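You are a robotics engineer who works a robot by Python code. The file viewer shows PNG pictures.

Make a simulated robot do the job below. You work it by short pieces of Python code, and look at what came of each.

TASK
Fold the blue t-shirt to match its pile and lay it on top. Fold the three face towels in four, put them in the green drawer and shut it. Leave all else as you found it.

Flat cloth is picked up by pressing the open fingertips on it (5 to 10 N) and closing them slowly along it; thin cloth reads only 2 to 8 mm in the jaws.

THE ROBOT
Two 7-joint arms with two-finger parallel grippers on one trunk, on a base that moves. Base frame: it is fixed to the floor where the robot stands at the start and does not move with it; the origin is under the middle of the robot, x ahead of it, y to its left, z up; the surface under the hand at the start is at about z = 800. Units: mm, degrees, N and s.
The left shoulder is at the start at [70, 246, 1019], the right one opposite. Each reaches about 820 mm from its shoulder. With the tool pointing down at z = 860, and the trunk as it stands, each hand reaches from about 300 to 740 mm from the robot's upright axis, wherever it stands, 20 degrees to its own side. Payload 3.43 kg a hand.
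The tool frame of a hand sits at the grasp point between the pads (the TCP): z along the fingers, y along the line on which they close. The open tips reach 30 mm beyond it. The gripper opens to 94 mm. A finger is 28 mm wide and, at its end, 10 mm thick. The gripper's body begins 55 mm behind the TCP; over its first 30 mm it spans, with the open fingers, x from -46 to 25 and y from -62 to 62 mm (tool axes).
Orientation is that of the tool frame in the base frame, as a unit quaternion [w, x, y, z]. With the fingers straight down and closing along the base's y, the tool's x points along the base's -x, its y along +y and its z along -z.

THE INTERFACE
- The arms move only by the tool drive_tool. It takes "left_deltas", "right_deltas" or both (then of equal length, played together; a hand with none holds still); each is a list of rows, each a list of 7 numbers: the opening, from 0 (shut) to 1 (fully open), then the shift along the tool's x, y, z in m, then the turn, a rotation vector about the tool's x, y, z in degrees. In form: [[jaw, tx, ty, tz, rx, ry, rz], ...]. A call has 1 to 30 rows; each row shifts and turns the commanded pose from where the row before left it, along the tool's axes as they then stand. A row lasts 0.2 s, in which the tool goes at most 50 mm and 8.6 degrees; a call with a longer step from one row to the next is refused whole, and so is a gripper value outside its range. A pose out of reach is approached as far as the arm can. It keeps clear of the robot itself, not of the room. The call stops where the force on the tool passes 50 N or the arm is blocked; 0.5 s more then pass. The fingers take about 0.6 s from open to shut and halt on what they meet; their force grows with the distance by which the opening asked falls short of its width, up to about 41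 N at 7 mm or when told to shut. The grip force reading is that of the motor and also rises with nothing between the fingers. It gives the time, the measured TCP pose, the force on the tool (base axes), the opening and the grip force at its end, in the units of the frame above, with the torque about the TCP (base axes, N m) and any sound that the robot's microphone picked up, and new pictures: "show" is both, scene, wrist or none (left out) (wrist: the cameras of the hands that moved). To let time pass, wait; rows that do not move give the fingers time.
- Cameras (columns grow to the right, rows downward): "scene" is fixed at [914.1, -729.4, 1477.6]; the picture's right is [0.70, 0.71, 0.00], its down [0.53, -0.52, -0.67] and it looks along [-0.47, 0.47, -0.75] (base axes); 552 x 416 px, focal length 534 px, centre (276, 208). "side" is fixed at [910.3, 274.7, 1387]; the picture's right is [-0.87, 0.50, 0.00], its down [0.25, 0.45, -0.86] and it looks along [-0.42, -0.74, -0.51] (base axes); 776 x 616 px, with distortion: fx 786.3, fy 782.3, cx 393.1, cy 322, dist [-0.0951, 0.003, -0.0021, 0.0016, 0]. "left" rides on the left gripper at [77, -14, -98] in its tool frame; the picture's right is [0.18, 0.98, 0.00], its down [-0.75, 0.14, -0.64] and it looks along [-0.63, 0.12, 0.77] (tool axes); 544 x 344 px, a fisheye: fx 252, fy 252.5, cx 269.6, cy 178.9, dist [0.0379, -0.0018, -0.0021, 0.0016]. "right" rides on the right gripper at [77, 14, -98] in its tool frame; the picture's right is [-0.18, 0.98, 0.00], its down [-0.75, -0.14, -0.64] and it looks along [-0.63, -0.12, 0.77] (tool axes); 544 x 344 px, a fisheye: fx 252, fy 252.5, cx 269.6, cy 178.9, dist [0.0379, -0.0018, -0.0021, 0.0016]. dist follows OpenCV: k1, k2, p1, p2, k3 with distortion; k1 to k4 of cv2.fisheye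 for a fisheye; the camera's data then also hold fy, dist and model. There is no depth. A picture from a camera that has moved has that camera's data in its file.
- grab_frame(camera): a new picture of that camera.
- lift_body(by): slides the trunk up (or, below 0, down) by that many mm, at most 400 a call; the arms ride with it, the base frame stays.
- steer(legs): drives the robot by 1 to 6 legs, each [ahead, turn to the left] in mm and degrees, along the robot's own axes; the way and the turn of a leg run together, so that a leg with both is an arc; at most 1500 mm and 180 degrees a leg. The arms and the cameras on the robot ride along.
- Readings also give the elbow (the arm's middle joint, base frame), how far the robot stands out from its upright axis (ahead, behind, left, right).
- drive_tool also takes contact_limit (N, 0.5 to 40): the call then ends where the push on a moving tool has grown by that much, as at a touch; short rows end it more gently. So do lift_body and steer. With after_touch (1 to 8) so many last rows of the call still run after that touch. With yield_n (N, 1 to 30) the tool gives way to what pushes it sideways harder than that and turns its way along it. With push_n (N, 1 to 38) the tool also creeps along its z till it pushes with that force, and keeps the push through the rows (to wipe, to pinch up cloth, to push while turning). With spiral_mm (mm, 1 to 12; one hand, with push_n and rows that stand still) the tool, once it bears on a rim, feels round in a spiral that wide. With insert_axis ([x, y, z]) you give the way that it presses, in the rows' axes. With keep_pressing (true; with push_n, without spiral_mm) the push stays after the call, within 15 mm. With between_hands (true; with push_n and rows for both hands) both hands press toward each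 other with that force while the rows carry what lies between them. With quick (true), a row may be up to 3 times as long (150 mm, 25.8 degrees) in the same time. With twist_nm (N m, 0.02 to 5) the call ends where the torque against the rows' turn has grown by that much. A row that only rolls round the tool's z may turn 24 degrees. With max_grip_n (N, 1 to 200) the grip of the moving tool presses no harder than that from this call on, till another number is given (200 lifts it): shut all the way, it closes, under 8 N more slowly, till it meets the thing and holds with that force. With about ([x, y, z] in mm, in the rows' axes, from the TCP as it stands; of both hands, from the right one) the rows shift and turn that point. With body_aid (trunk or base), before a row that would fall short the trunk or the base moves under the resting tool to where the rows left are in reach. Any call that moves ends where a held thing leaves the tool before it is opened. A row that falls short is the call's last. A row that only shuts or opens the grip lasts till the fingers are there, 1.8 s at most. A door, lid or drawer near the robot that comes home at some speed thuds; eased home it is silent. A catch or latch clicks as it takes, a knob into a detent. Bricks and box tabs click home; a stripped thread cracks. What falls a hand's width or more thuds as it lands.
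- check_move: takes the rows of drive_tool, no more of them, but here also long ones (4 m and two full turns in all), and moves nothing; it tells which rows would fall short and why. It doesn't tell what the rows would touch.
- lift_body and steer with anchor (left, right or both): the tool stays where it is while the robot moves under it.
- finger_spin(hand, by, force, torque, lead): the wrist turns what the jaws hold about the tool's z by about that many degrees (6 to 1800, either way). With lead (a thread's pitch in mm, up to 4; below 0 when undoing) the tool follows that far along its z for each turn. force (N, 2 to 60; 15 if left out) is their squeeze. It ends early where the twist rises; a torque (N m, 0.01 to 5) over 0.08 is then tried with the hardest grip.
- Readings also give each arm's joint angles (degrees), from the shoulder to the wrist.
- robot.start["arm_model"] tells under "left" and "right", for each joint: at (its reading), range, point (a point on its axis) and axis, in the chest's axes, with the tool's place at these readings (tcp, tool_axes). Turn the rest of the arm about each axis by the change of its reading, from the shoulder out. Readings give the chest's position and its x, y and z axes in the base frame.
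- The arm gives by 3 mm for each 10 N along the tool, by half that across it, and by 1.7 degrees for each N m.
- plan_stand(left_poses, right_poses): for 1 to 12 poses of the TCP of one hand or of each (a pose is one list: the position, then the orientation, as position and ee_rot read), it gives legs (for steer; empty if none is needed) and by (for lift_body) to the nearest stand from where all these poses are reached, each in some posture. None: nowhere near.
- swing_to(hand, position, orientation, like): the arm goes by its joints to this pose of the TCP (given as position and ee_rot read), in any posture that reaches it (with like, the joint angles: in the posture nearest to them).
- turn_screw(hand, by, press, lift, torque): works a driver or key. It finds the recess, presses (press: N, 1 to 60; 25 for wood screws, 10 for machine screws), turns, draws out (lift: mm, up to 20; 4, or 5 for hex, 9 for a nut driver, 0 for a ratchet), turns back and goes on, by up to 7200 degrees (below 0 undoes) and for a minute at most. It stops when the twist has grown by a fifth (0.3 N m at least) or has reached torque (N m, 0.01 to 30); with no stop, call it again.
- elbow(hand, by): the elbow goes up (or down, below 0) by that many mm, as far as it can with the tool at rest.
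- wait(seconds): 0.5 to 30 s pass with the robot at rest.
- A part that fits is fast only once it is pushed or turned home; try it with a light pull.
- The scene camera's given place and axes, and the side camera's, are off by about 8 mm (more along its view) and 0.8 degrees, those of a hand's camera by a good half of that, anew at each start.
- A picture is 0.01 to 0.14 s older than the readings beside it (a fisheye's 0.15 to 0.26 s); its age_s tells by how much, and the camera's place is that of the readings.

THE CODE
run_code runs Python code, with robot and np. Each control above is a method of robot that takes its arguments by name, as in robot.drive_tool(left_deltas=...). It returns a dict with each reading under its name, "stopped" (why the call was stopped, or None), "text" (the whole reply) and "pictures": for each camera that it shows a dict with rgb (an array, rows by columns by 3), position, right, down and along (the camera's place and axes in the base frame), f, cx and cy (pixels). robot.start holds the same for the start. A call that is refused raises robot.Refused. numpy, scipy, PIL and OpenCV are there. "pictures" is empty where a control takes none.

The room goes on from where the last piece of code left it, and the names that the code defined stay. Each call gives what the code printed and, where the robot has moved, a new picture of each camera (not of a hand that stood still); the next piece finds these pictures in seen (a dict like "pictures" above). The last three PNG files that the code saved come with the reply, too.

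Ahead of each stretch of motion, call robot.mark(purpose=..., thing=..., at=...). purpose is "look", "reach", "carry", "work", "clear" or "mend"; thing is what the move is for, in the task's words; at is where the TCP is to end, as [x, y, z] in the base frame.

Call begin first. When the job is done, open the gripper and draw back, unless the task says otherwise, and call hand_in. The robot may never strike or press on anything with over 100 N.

Request:
begin()

```text
The code runs in /workdir/runs/start0.
t: 0.0
left_position: [586.8, -3.5, 1026.6]
left_ee_rot: [-0.001, 0.0, 1.0, -0.001]
left_wrist_force: [0.0, 0.0, 0.0]
left_ft_torque: [0.0, 0.0, 0.0]
left_grip_width: 94.1
left_grasp_force: 0.1
left_joint angles: [130.3, -13.1, 34.0, 40.0, 18.6, -111.4, 67.8]
left_elbow: [298.0, 164.0, 1181.0]
right_position: [316.6, -474.5, 1039.2]
right_ee_rot: [0.0, -0.001, 1.0, -0.001]
right_wrist_force: [0.0, 0.0, 0.0]
right_ft_torque: [0.0, 0.0, 0.0]
right_grip_width: 94.1
right_grasp_force: 0.0
right_joint angles: [66.2, 104.1, 146.6, 113.0, 3.5, -163.1, 90.0]
right_elbow: [30.0, -531.0, 1064.0]
trunk travel left (down, up): [-599.0, 241.0]
robot x, y, heading: [0.4, -0.7, 0.1]
stands out: [640.0, 270.0, 310.0, 600.0]
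chest position: [0.1, -0.2, 1019.4]
chest axes: [[1.0, 0.0, -0.0001], [0.0, 1.0, 0.0002], [0.0001, -0.0002, 1.0]]
at 0 s; pictures: scene, right, left, side
```

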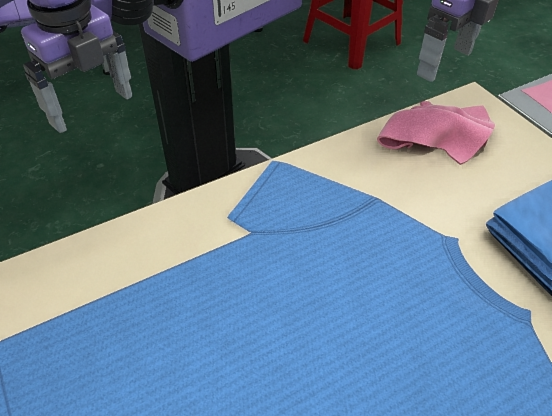

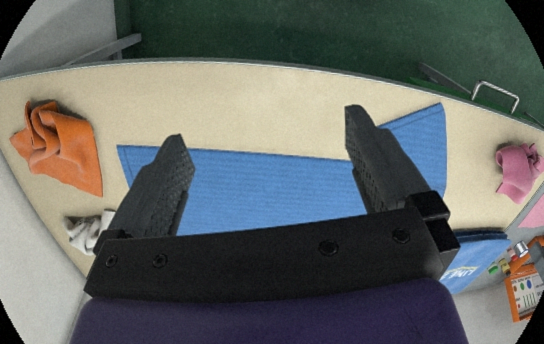

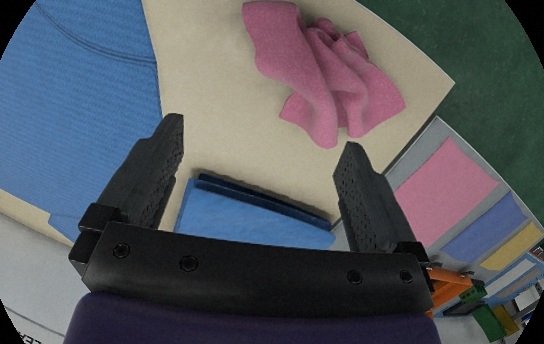

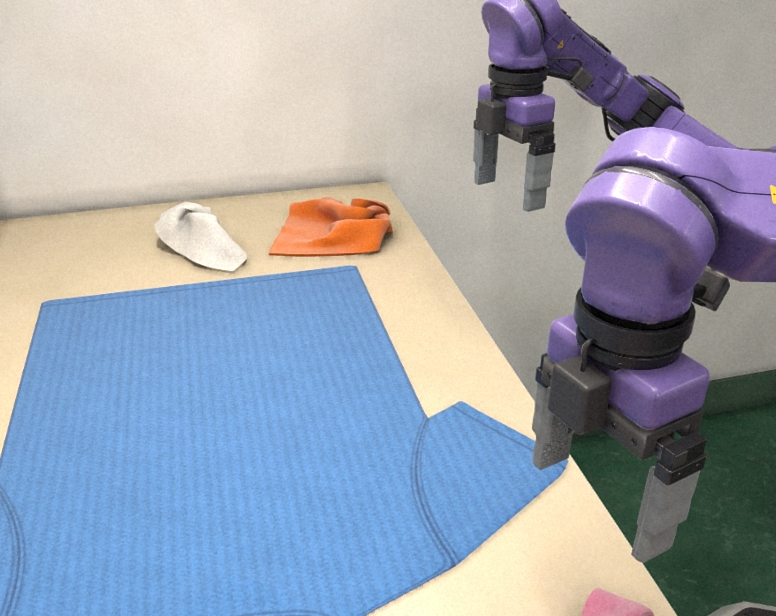

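```python
import cv2, json, os
from PIL import Image
print(robot.start.keys())
for k,v in robot.start['pictures'].items():
    print(k,{a:(b if a!='rgb' else b.shape) for a,b in v.items()})
print(robot.start['arm_model'])
print(robot.start['text'])
P0=robot.start['pictures']
for k,v in P0.items():
    im=Image.fromarray(v['rgb']); im.save(f's0_{k}.png')
    im.resize((im.width*3,im.height*3),Image.LANCZOS).save(f's0_{k}_x3.png')
print(os.getcwd())
```

```text
dict_keys(['stopped', 'text', 't', 'left_position', 'left_ee_rot', 'left_wrist_force', 'left_ft_torque', 'left_grip_width', 'left_grasp_force', 'left_joint angles', 'left_elbow', 'right_position', 'right_ee_rot', 'right_wrist_force', 'right_ft_torque', 'right_grip_width', 'right_grasp_force', 'right_joint angles', 'right_elbow', 'trunk travel left (down, up)', 'robot x, y, heading', 'stands out', 'chest position', 'chest axes', 'pictures', 'arm_model'])
scene {'position': array([ 914.1, -729.4, 1477.6]), 'right': array([0.7034, 0.7108, 0.    ]), 'down': array([ 0.5303, -0.5248, -0.6658]), 'along': array([-0.4732,  0.4683, -0.7461]), 'f': 533.6, 'cx': 276.0, 'cy': 208.0, 'age_s': 0.024, 'rgb': (416, 552, 3)}
right {'position': array([ 239.9, -460. , 1137.4]), 'right': array([ 0.1823,  0.9832, -0.0026]), 'down': array([ 0.7548, -0.1382,  0.6413]), 'along': array([ 0.6302, -0.1189, -0.7674]), 'f': 252.0, 'cx': 269.6, 'cy': 178.9, 'fy': 252.5, 'dist': array([ 0.0379, -0.0018, -0.0021,  0.0016]), 'model': 'fisheye', 'age_s': 0.17, 'rgb': (344, 544, 3)}
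left {'position': array([ 509.7,  -17.6, 1124.6]), 'right': array([-0.1844,  0.9828, -0.0022]), 'down': array([0.7553, 0.1432, 0.6395]), 'along': array([ 0.6289,  0.1163, -0.7688]), 'f': 252.0, 'cx': 269.6, 'cy': 178.9, 'fy': 252.5, 'dist': array([ 0.0379, -0.0018, -0.0021,  0.0016]), 'model': 'fisheye', 'age_s': 0.201, 'rgb': (344, 544, 3)}
side {'position': array([ 910.3,  274.7, 1387. ]), 'right': array([-0.8686,  0.4954,  0.    ]), 'down': array([ 0.2549,  0.447 , -0.8574]), 'along': array([-0.4248, -0.7448, -0.5146]), 'f': 786.3, 'cx': 393.1, 'cy': 322.0, 'fy': 782.3, 'dist': array([-0.0951,  0.003 , -0.0021,  0.0016,  0.    ]), 'model': 'radial', 'age_s': 0.031, 'rgb': (616, 776, 3)}
{'left': {'at': [130.34, -13.13, 33.98, 40.05, 18.65, -111.36, 67.85], 'range': [[-66.0, 170.0], [-23.0, 147.0], [-147.0, 147.0], [2.0, 144.0], [-164.0, 164.0], [-164.0, 164.0], [-172.0, 172.0]], 'point': [[69.9, 177.3, 0.0], [69.9, 246.5, 0.0], [134.4, 226.8, 54.8], [297.8, 164.7, 161.4], [393.1, 116.6, 192.1], [586.8, -2.6, 197.4], [586.7, -2.7, 142.4]], 'axis': [[0.0, -1.0, 0.0002], [-0.6474, 0.0002, 0.7622], [-0.7423, 0.2269, -0.6305], [0.5054, 0.8075, -0.3043], [-0.8513, 0.5241, -0.0232], [-0.8015, -0.3254, 0.5017], [0.001, 0.0022, 1.0]], 'slides': [False, False, False, False, False, False, False], 'tcp': [586.6, -3.0, 7.4], 'tool_axes': [[-1.0, 0.0, 0.001], [0.0, 1.0, -0.0022], [-0.001, -0.0022, -1.0]]}, 'right': {'at': [66.24, 104.14, 146.59, 112.96, 3.49, -163.07, 90.03], 'range': [[-66.0, 170.0], [-23.0, 147.0], [-147.0, 147.0], [2.0, 144.0], [-164.0, 164.0], [-164.0, 164.0], [-172.0, 172.0]], 'point': [[69.9, -176.8, 0.1], [69.9, -246.0, 0.1], [50.5, -330.3, 8.7], [29.6, -530.8, 45.0], [123.7, -531.6, 104.0], [316.3, -473.7, 210.2], [316.3, -473.8, 155.2]], 'axis': [[0.0, -1.0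, 0.0002], [-0.4028, -0.0002, -0.9153], [-0.2237, -0.9697, 0.0986], [-0.5191, 0.2042, 0.83], [0.8468, 0.2545, 0.467], [0.8661, 0.0007, -0.4999], [0.0004, -0.0018, -1.0]], 'slides': [False, False, False, False, False, False, False], 'tcp': [316.3, -474.0, 20.2], 'tool_axes': [[-1.0, -0.0013, -0.0004], [-0.0013, 1.0, -0.0018], [0.0004, -0.0018, -1.0]]}}
t: 0.0
left_position: [586.8, -3.5, 1026.6]
left_ee_rot: [-0.001, 0.0, 1.0, -0.001]
left_wrist_force: [0.0, 0.0, 0.0]
left_ft_torque: [0.0, 0.0, 0.0]
left_grip_width: 94.1
left_grasp_force: 0.1
left_joint angles: [130.3, -13.1, 34.0, 40.0, 18.6, -111.4, 67.8]
left_elbow: [298.0, 164.0, 1181.0]
right_position: [316.6, -474.5, 1039.2]
right_ee_rot: [0.0, -0.001, 1.0, -0.001]
right_wrist_force: [0.0, 0.0, 0.0]
right_ft_torque: [0.0, 0.0, 0.0]
right_grip_width: 94.1
right_grasp_force: 0.0
right_joint angles: [66.2, 104.1, 146.6, 113.0, 3.5, -163.1, 90.0]
right_elbow: [30.0, -531.0, 1064.0]
trunk travel left (down, up): [-599.0, 241.0]
robot x, y, heading: [0.4, -0.7, 0.1]
stands out: [640.0, 270.0, 310.0, 600.0]
chest position: [0.1, -0.2, 1019.4]
chest axes: [[1.0, 0.0, -0.0001], [0.0, 1.0, 0.0002], [0.0001, -0.0002, 1.0]]
/workdir/runs/start0
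at 0 s; pictures: s0_left.png, s0_left_x3.png, s0_side.png
```

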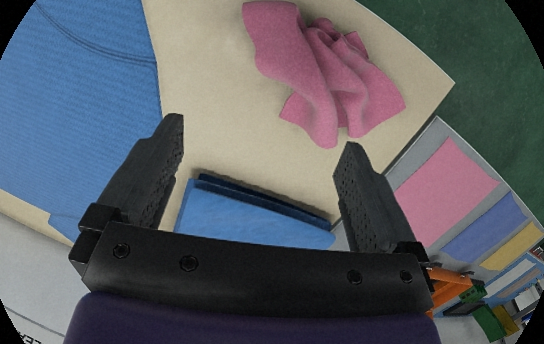

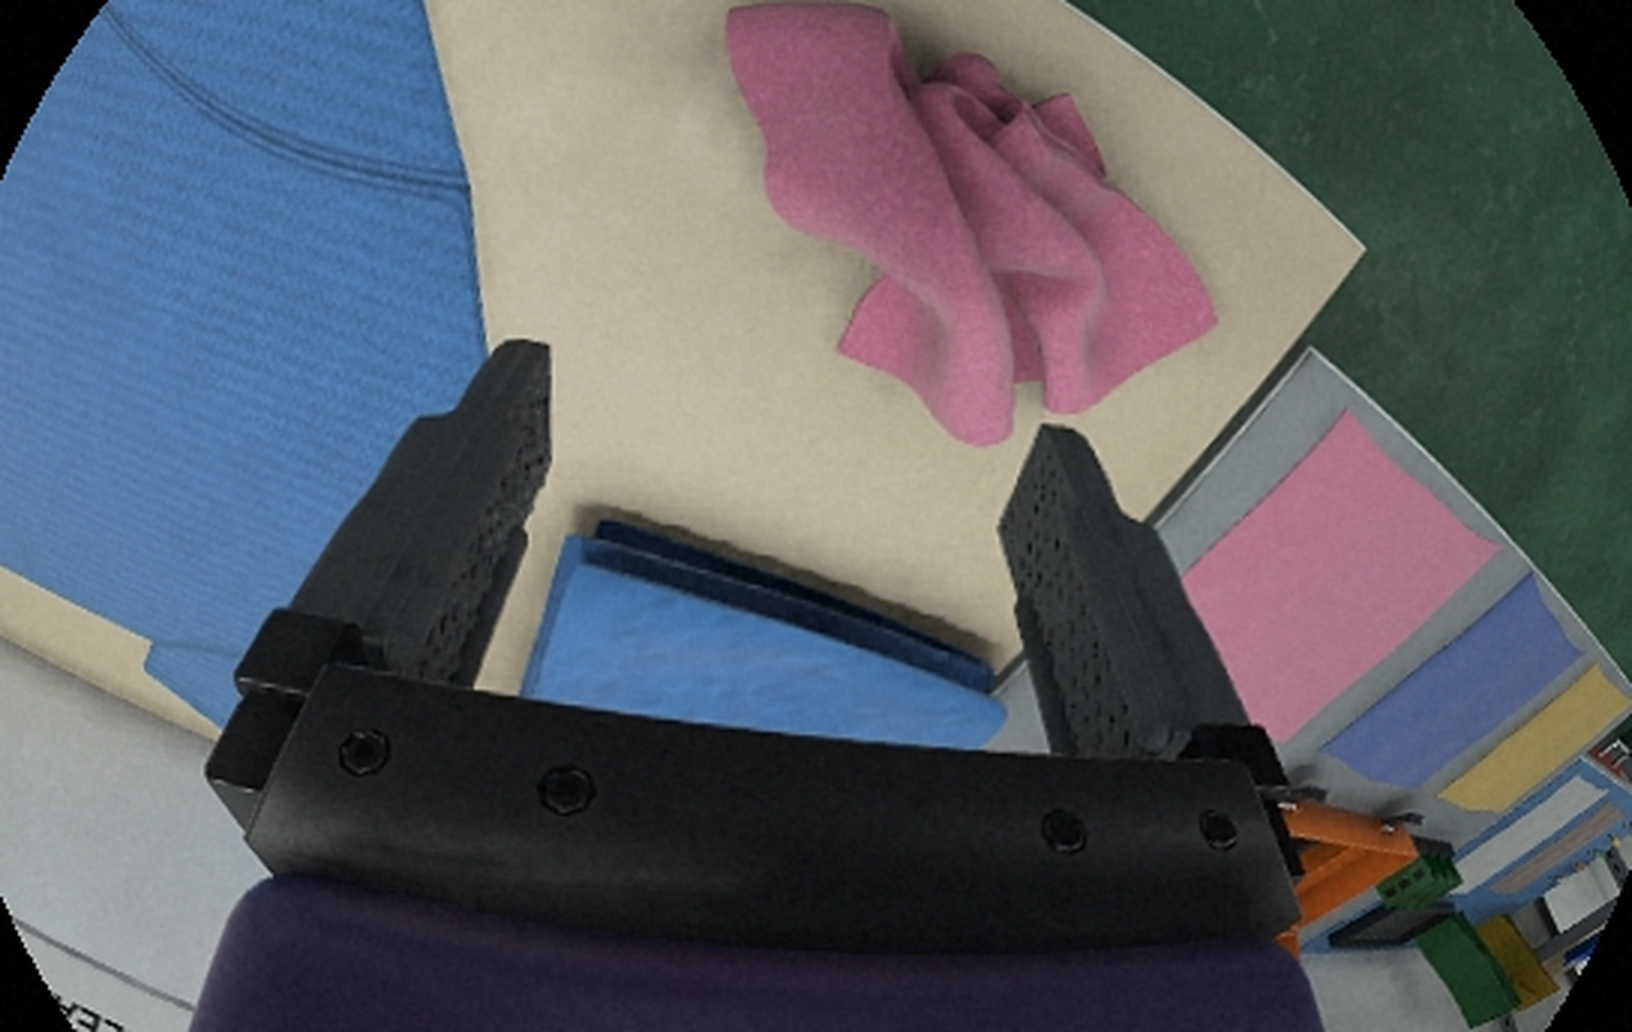

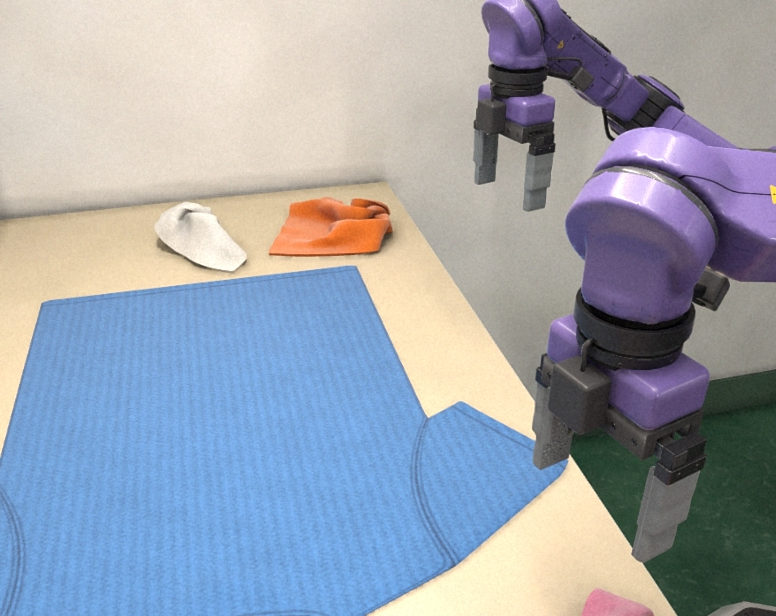

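View /workdir/runs/start0/s0_right_x3.png

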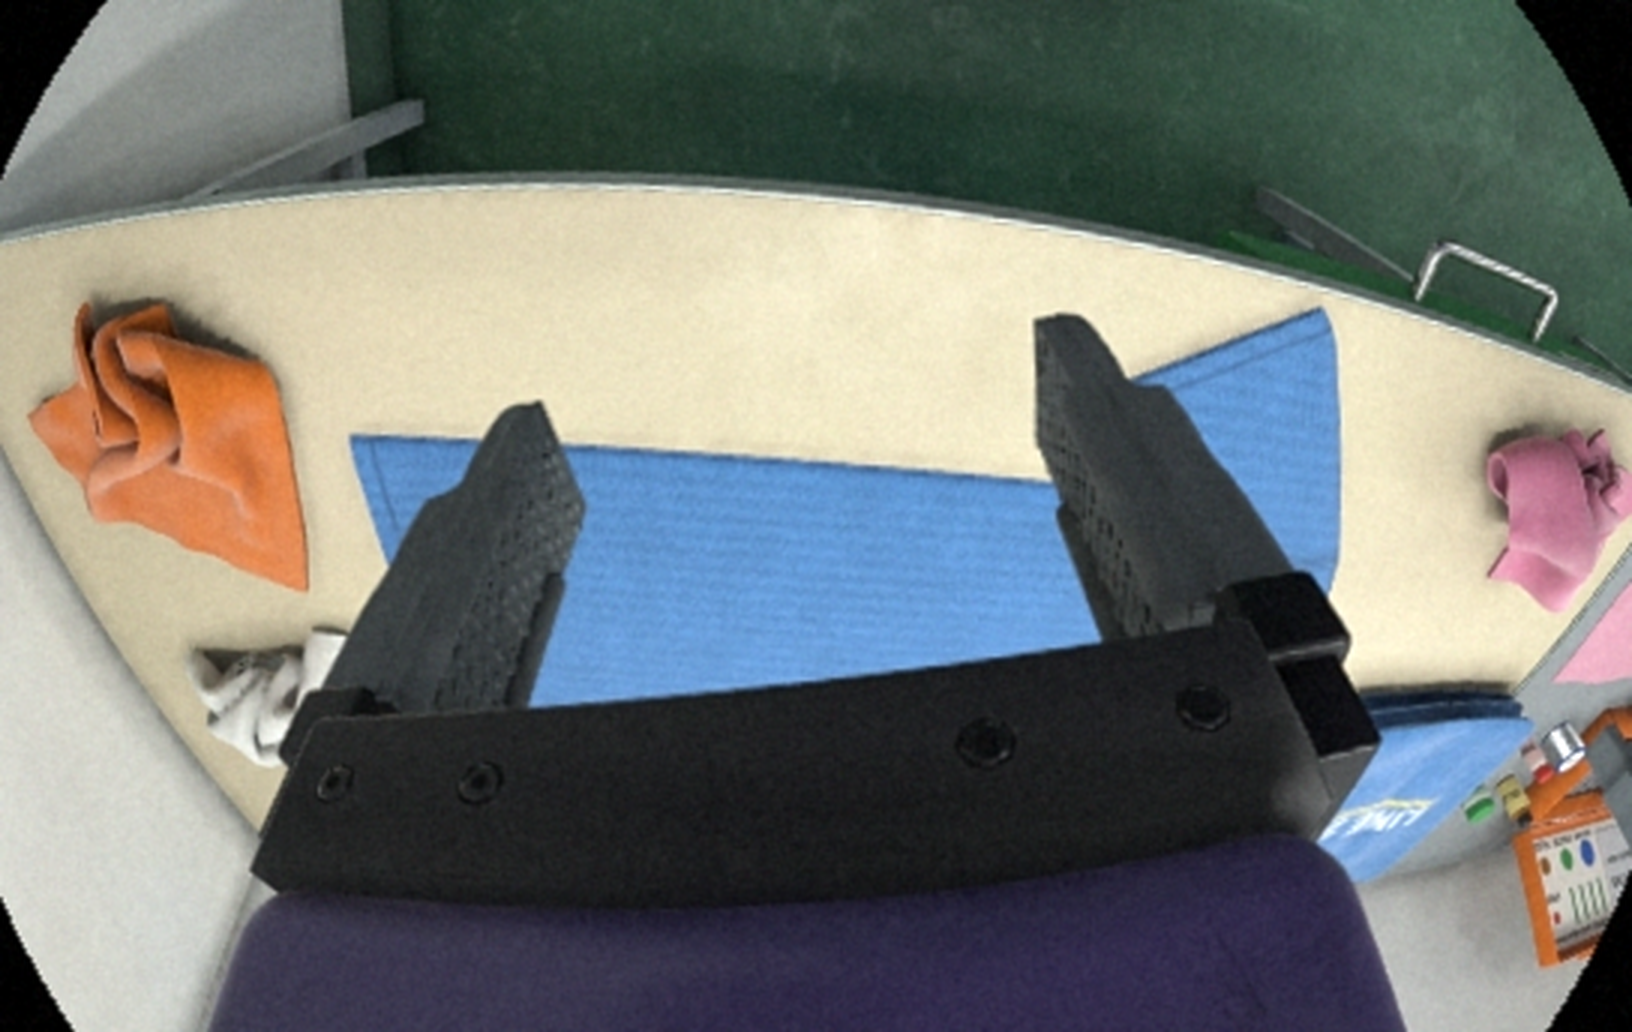

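View /workdir/runs/start0/s0_scene_x3.png

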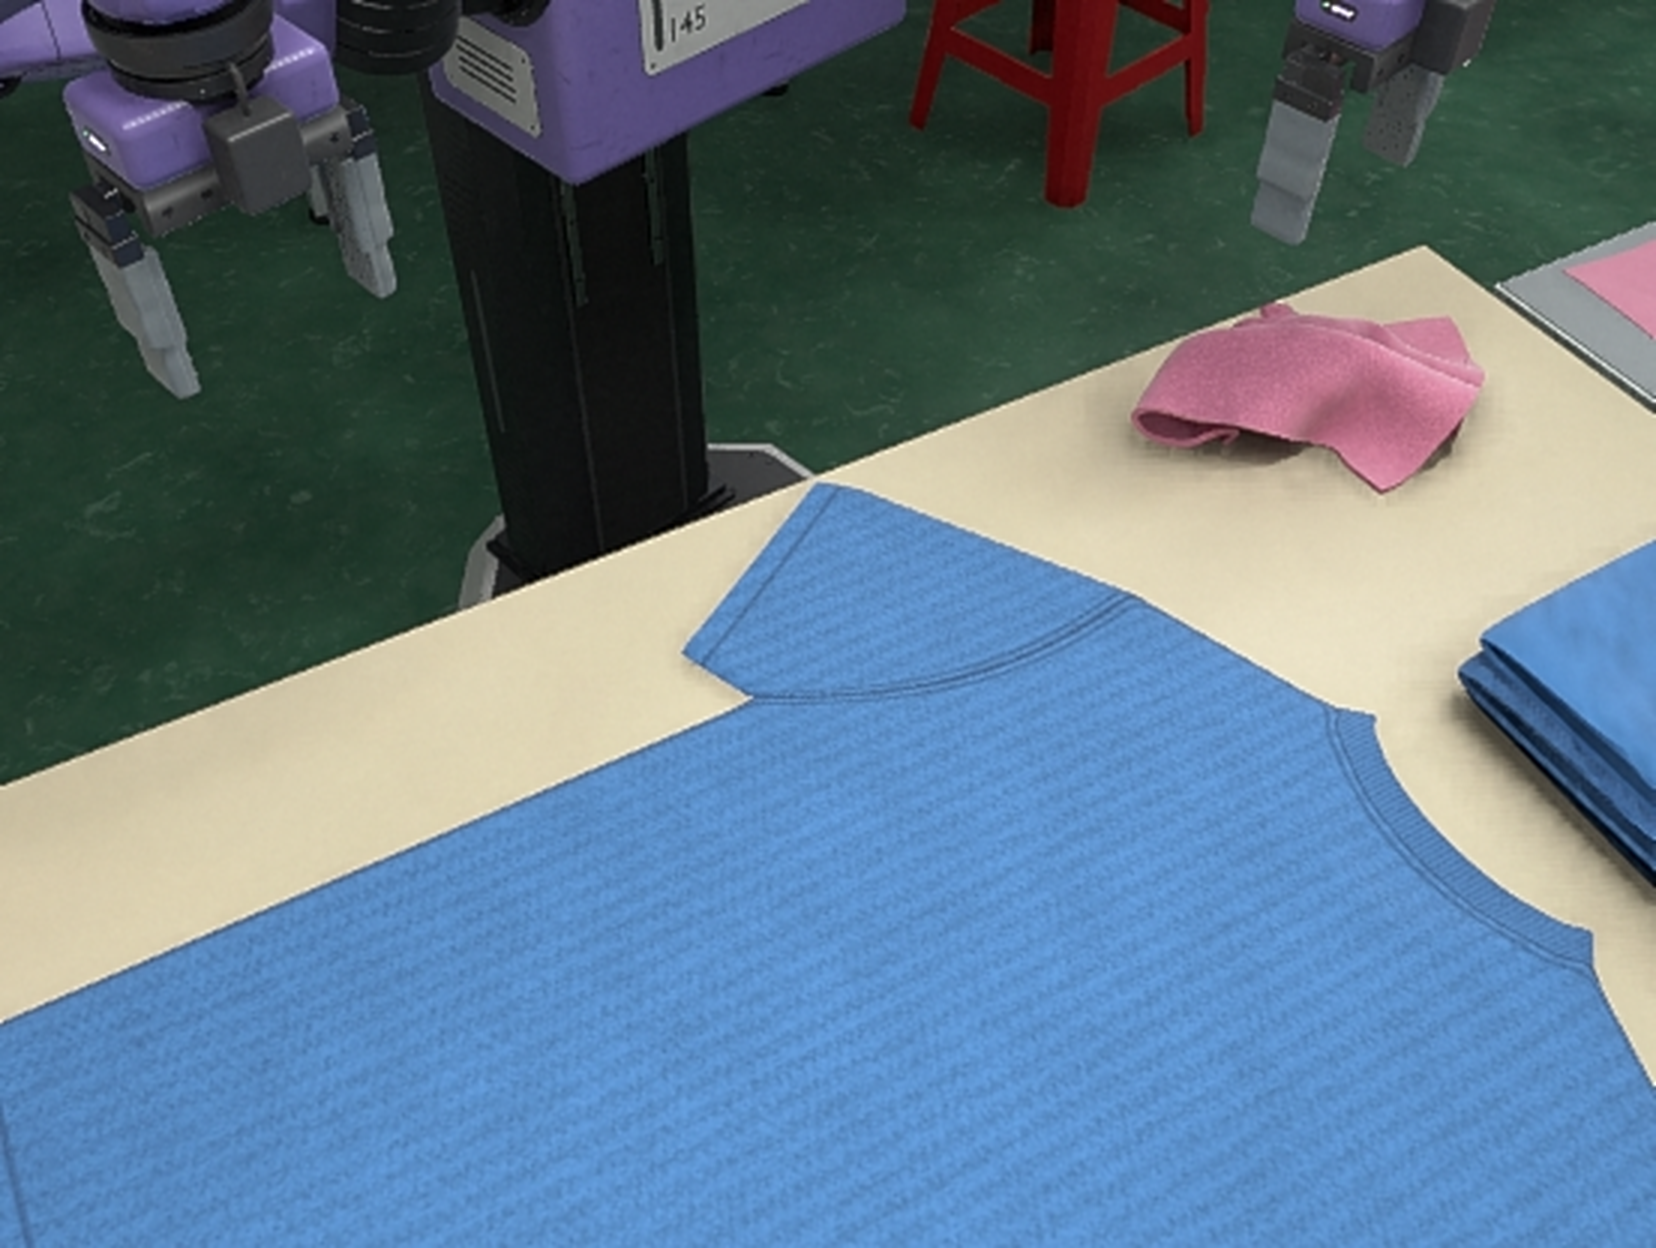

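```python
from scipy.spatial.transform import Rotation as Rot
from PIL import ImageDraw
def camR(c): 
    M=np.array([c['right'],c['down'],c['along']],float)
    u,s,vt=np.linalg.svd(M); return u@vt
def proj(c,P):
    P=np.asarray(P,float); sh=P.shape[:-1]
    Q=(P.reshape(-1,3)-np.asarray(c['position']))@camR(c).T
    fx=c['f']; fy=c.get('fy',fx); m=c.get('model')
    if m=='fisheye':
        r=np.hypot(Q[:,0],Q[:,1])+1e-9; th=np.arctan2(r,Q[:,2]); k=c['dist']
        td=th*(1+k[0]*th**2+k[1]*th**4+k[2]*th**6+k[3]*th**8)
        x=Q[:,0]/r*td; y=Q[:,1]/r*td
        bad=th>1.35
    else:
        z=np.where(Q[:,2]>1,Q[:,2],1e-3)
        x=Q[:,0]/z; y=Q[:,1]/z; bad=Q[:,2]<=1
        if m=='radial':
            k1,k2,p1,p2,k3=c['dist']; r2=x*x+y*y; bad=bad|(r2>1.5)
            g=1+k1*r2+k2*r2**2+k3*r2**3
            x,y=x*g+2*p1*x*y+p2*(r2+2*x*x), y*g+p1*(r2+2*y*y)+2*p2*x*y
    uv=np.stack([c['cx']+fx*x,c['cy']+fy*y],-1); uv[bad]=-1e4
    return uv.reshape(sh+(2,))
def ray(c,uv):
    uv=np.asarray(uv,float).reshape(-1,2)
    fx=c['f']; fy=c.get('fy',fx); m=c.get('model')
    x=(uv[:,0]-c['cx'])/fx; y=(uv[:,1]-c['cy'])/fy
    if m=='fisheye':
        td=np.hypot(x,y)+1e-12; th=td.copy(); k=c['dist']
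        for _ in range(20): th=td/(1+k[0]*th**2+k[1]*th**4+k[2]*th**6+k[3]*th**8)
        d=np.stack([x/td*np.sin(th),y/td*np.sin(th),np.cos(th)],-1)
    else:
        if m=='radial':
            k1,k2,p1,p2,k3=c['dist']; x0,y0=x.copy(),y.copy()
            for _ in range(20):
                r2=x*x+y*y; g=1+k1*r2+k2*r2**2+k3*r2**3
                x,y=(x0-2*p1*x*y-p2*(r2+2*x*x))/g,(y0-p1*(r2+2*y*y)-2*p2*x*y)/g
        d=np.stack([x,y,np.ones_like(x)],-1); d/=np.linalg.norm(d,axis=1,keepdims=True)
    return d@camR(c)
def unp(c,uv,z=800.):
    d=ray(c,uv); p=np.asarray(c['position'],float)
    return np.squeeze(p+d*((z-p[2])/d[:,2])[:,None])
def tri(*obs):
    A=np.zeros((3,3)); b=np.zeros(3)
    for c,uv in obs:
        d=ray(c,uv)[0]; M=np.eye(3)-np.outer(d,d); A+=M; b+=M@np.asarray(c['position'])
    X=np.linalg.solve(A,b)
    res=[np.linalg.norm(np.cross(X-np.asarray(c['position']),ray(c,uv)[0])) for c,uv in obs]
    return X.round(1),np.round(res,1)
def ortho(c,z=800.,xr=(200,1250),yr=(-1100,500),s=1.0,grid=100,name=None):
    # picture: up = +x, left = +y
    H=int((xr[1]-xr[0])*s); W=int((yr[1]-yr[0])*s)
    X=xr[1]-(np.arange(H)+.5)/s; Y=yr[1]-(np.arange(W)+.5)/s
    XX,YY=np.meshgrid(X,Y,indexing='ij')
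    uv=proj(c,np.stack([XX,YY,np.full_like(XX,z)],-1)).astype(np.float32)
    im=cv2.remap(c['rgb'],uv[...,0],uv[...,1],cv2.INTER_CUBIC)
    if grid:
        im=drawgrid(im,xr,yr,s,grid)
    if name: Image.fromarray(im).save(name)
    return im
def drawgrid(im,xr,yr,s,grid):
    H,W=im.shape[:2]
    ov=im.copy()
    for x in np.arange(np.ceil(xr[0]/grid)*grid,xr[1]+1,grid):
        r=int(round((xr[1]-x)*s)); cv2.line(ov,(0,r),(W,r),(255,255,0),1)
    for y in np.arange(np.ceil(yr[0]/grid)*grid,yr[1]+1,grid):
        cc=int(round((yr[1]-y)*s)); cv2.line(ov,(cc,0),(cc,H),(255,255,0),1)
    im=cv2.addWeighted(im,0.65,ov,0.35,0)
    for x in np.arange(np.ceil(xr[0]/grid)*grid,xr[1]+1,grid):
        r=int(round((xr[1]-x)*s)); cv2.putText(im,str(int(x)),(2,r-2),0,0.4,(255,0,0),1,cv2.LINE_AA)
    for y in np.arange(np.ceil(yr[0]/grid)*grid,yr[1]+1,grid):
        cc=int(round((yr[1]-y)*s)); cv2.putText(im,str(int(y)),(cc+2,12),0,0.4,(255,0,0),1,cv2.LINE_AA)
    return im
ims=[ortho(P0[k],s=0.5) for k in ['scene','side','left','right']]
Image.fromarray(np.vstack([np.hstack(ims[:2]),np.hstack(ims[2:])])).save('o.png')
```

```text
at 0 s; pictures: o.png
```

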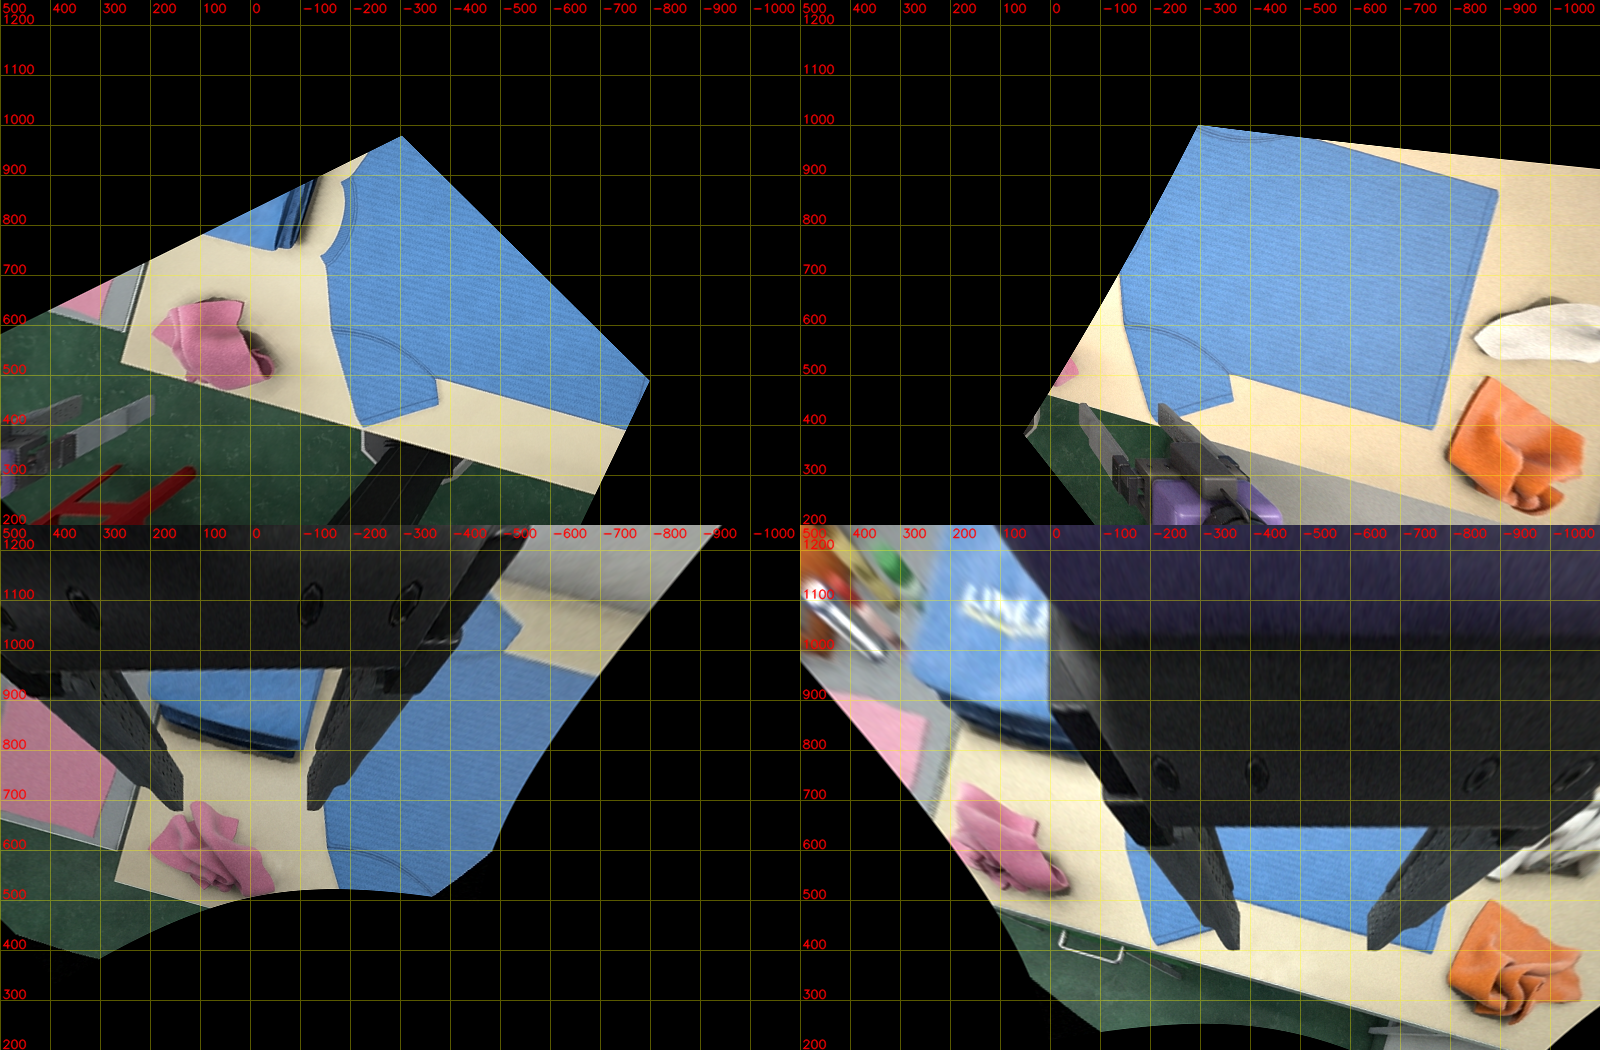

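```python
def crop(c,box,s=4,name=None,step=20,pts=None):
    rgb=c['rgb'] if isinstance(c,dict) else c
    x0,y0,x1,y1=box
    im=np.array(Image.fromarray(rgb).crop(box).resize((int((x1-x0)*s),int((y1-y0)*s)),Image.LANCZOS))
    for x in range(int(np.ceil(x0/step)*step),x1,step):
        X=int((x-x0+.5)*s); cv2.line(im,(X,0),(X,6),(255,255,0),1); cv2.putText(im,str(x),(X+2,16),0,0.38,(255,0,0),1,cv2.LINE_AA)
    for y in range(int(np.ceil(y0/step)*step),y1,step):
        Y=int((y-y0+.5)*s); cv2.line(im,(0,Y),(6,Y),(255,255,0),1); cv2.putText(im,str(y),(8,Y+4),0,0.38,(255,0,0),1,cv2.LINE_AA)
    if pts is not None:
        for p in pts: cv2.drawMarker(im,(int((p[0]-x0+.5)*s),int((p[1]-y0+.5)*s)),(255,0,0),cv2.MARKER_CROSS,10,1)
    if name: Image.fromarray(im).save(name)
    return im
crop(P0['side'],(130,170,420,320),5,'a.png')
crop(P0['side'],(380,80,720,590),2.5,'b.png')
crop(P0['right'],(420,190,544,330),8,'c.png')
```

```text
at 0 s; pictures: a.png, b.png, c.png
```

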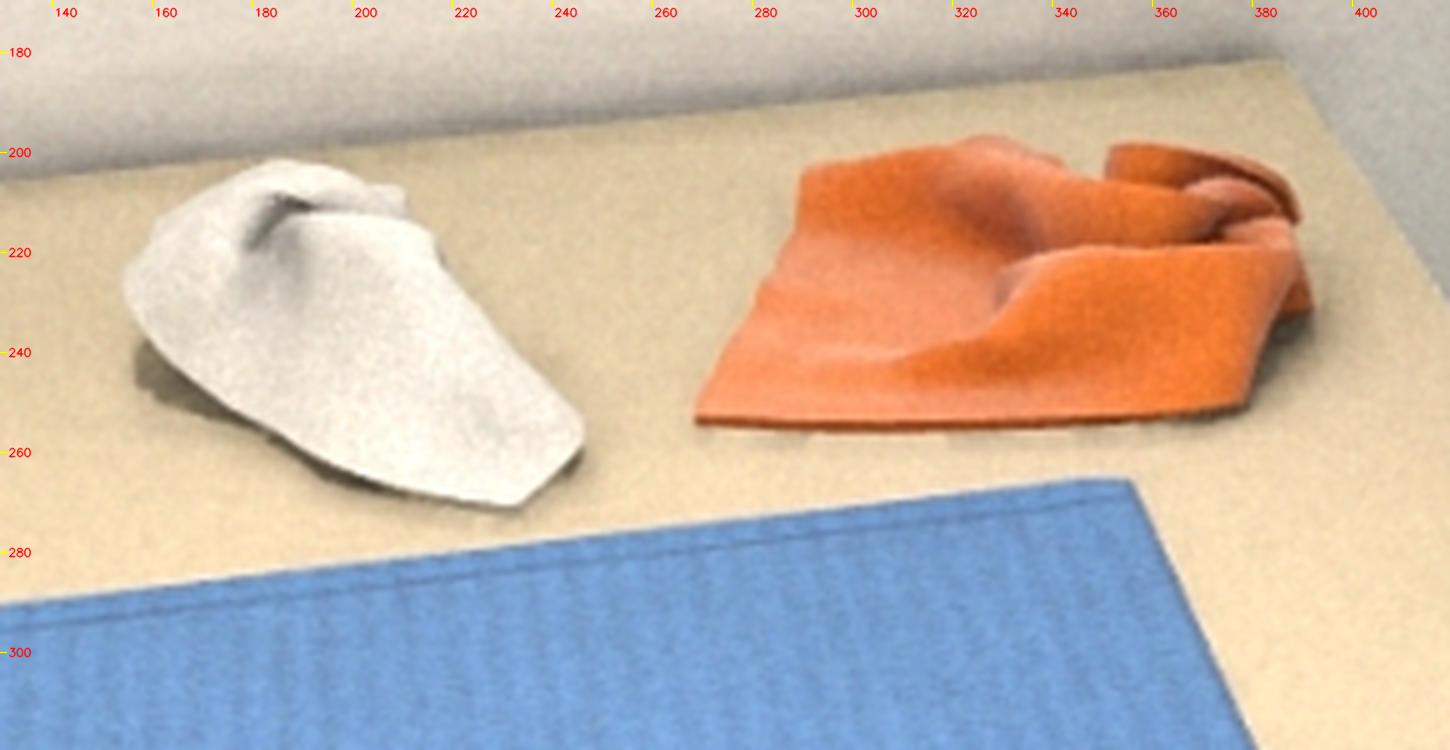

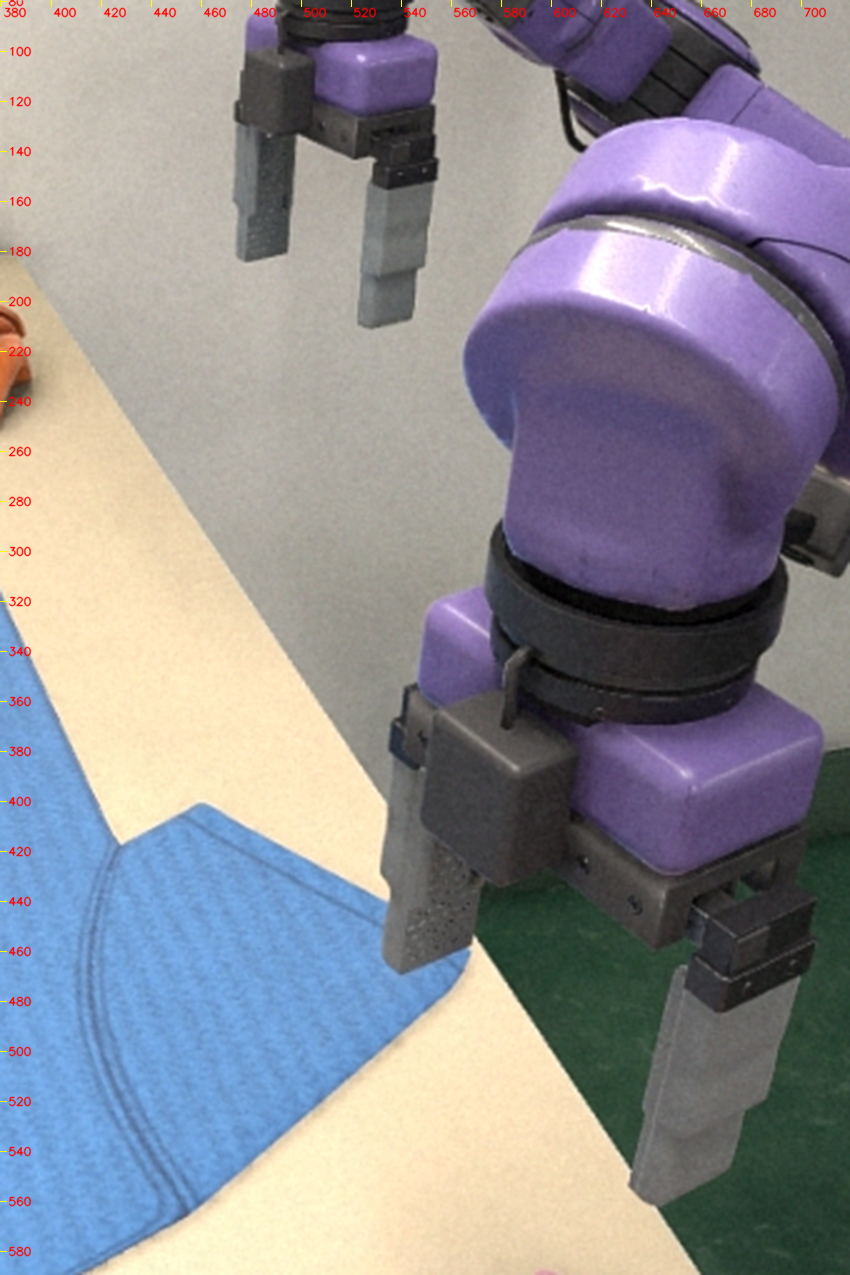

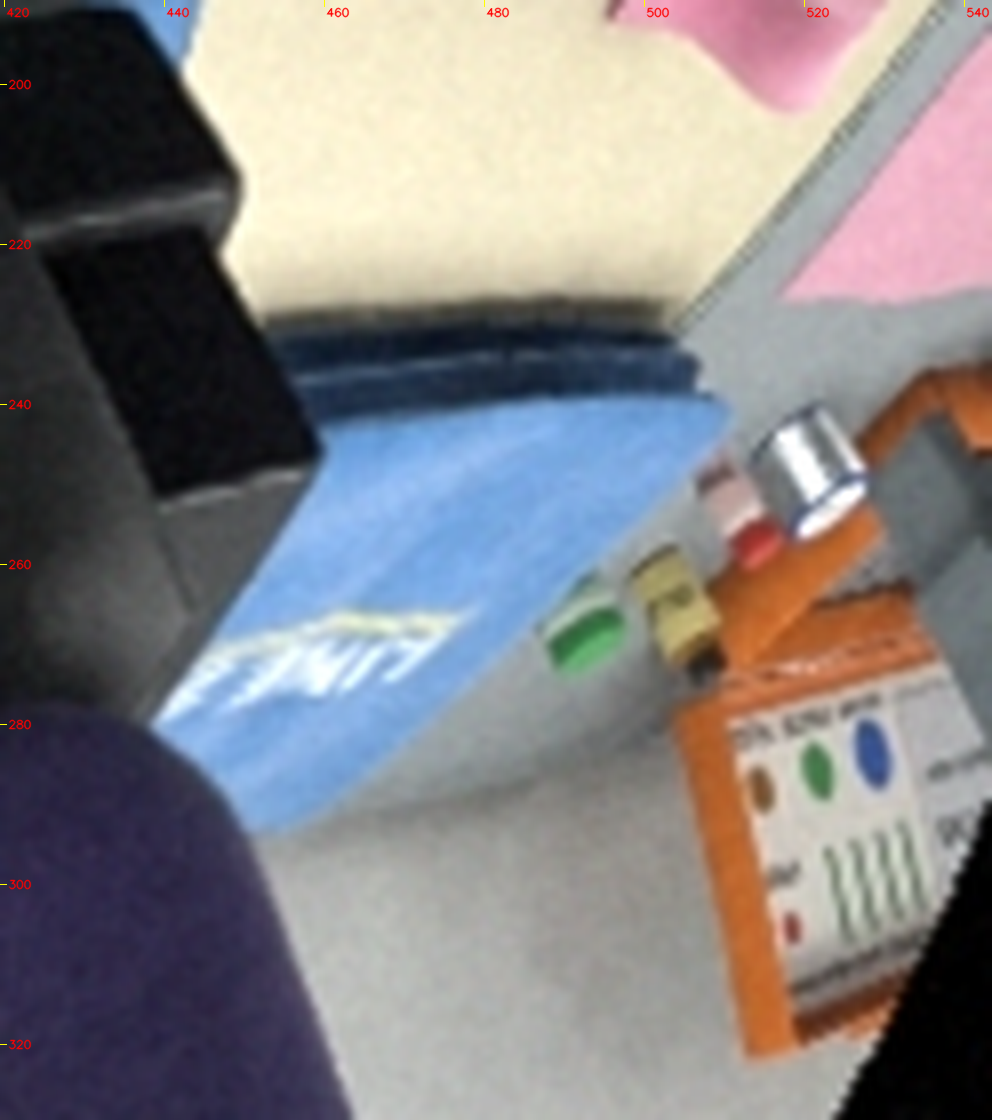

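```python
from scipy.optimize import least_squares
def q2R(q): return Rot.from_quat([q[1],q[2],q[3],q[0]]).as_matrix()
def R2q(R):
    x,y,z,w=Rot.from_matrix(R).as_quat(); return [w,x,y,z]
def adj(c,d):
    # d: shift (camera axes) and rotvec (deg, camera axes)
    R=camR(c); c2=dict(c)
    c2['position']=np.asarray(c['position'])+R.T@d[:3]
    R2=Rot.from_rotvec(np.radians(d[3:6])).as_matrix()@R
    c2['right'],c2['down'],c2['along']=R2
    return c2
t3=lambda a,b:(a/3-.5,b/3-.5)
sb=lambda a,b:(380+a/2.5-.5,80+b/2.5-.5)
sa=lambda a,b:(130+a/5-.5,170+b/5-.5)
obs={'tc':{'scene':t3(1425,245),'left':t3(1366,248)},
'st':{'scene':t3(817,483),'side':sb(470,952),'right':t3(1322,307)},
'sl':{'scene':t3(682,652),'side':sb(203,802)},
'ap':{'scene':t3(751,697),'side':sb(120,845)},
'sh':{'scene':t3(1142,598),'side':sb(193,1212),'left':t3(470,190)},
'hn':{'side':sa(1131,481),'right':t3(349,435)},
'oc':{'side':sa(696,418),'right':t3(307,590)},
}
S=robot.start
def tipP(r,h,x,y,z=30): return np.array(r[h+'_position'])+q2R(r[h+'_ee_rot'])@np.array([x,y,z])
for cam,box,s,n in [('scene',(0,20,160,150),7,'a.png'),('scene',(390,0,510,100),7,'b.png'),('side',(460,120,720,580),2.5,'c.png')]:
    pts=[proj(P0[cam],tipP(S,h,x,y)) for h in ['left','right'] for x in (-11,11) for y in (-57,-47,47,57)]
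    crop(P0[cam],box,s,n,pts=pts)
for k,o in obs.items():
    print(k,tri(*[(P0[c],uv) for c,uv in o.items()]),[unp(P0[c],uv).round(0)[:2] for c,uv in o.items()])
```

```text
tc (array([532.1, 254.3, 810.2]), array([6.9, 6.9])) [array([525., 259.]), array([537., 271.])]
st (array([ 401.3, -220.2,  800. ]), array([8.9, 5.9, 7.1])) [array([ 395., -227.]), array([ 406., -213.]), array([ 408., -214.])]
sl (array([ 439.8, -374.8,  794.8]), array([2.5, 2.5])) [array([ 440., -377.]), array([ 447., -368.])]
ap (array([ 491.4, -368.7,  792.7]), array([3.9, 3.9])) [array([ 491., -371.]), array([ 501., -359.])]
sh (array([ 599. , -154.6,  797.3]), array([6. , 4.4, 7.4])) [array([ 596., -161.]), array([ 599., -148.]), array([ 606., -154.])]
hn (array([ 390.3, -761.9,  801.1]), array([0.5, 0.5])) [array([ 389., -763.]), array([ 391., -763.])]
oc (array([ 497.8, -876.2,  801.9]), array([0.2, 0.2])) [array([ 497., -879.]), array([ 499., -879.])]
at 0 s; pictures: a.png, b.png, c.png
```

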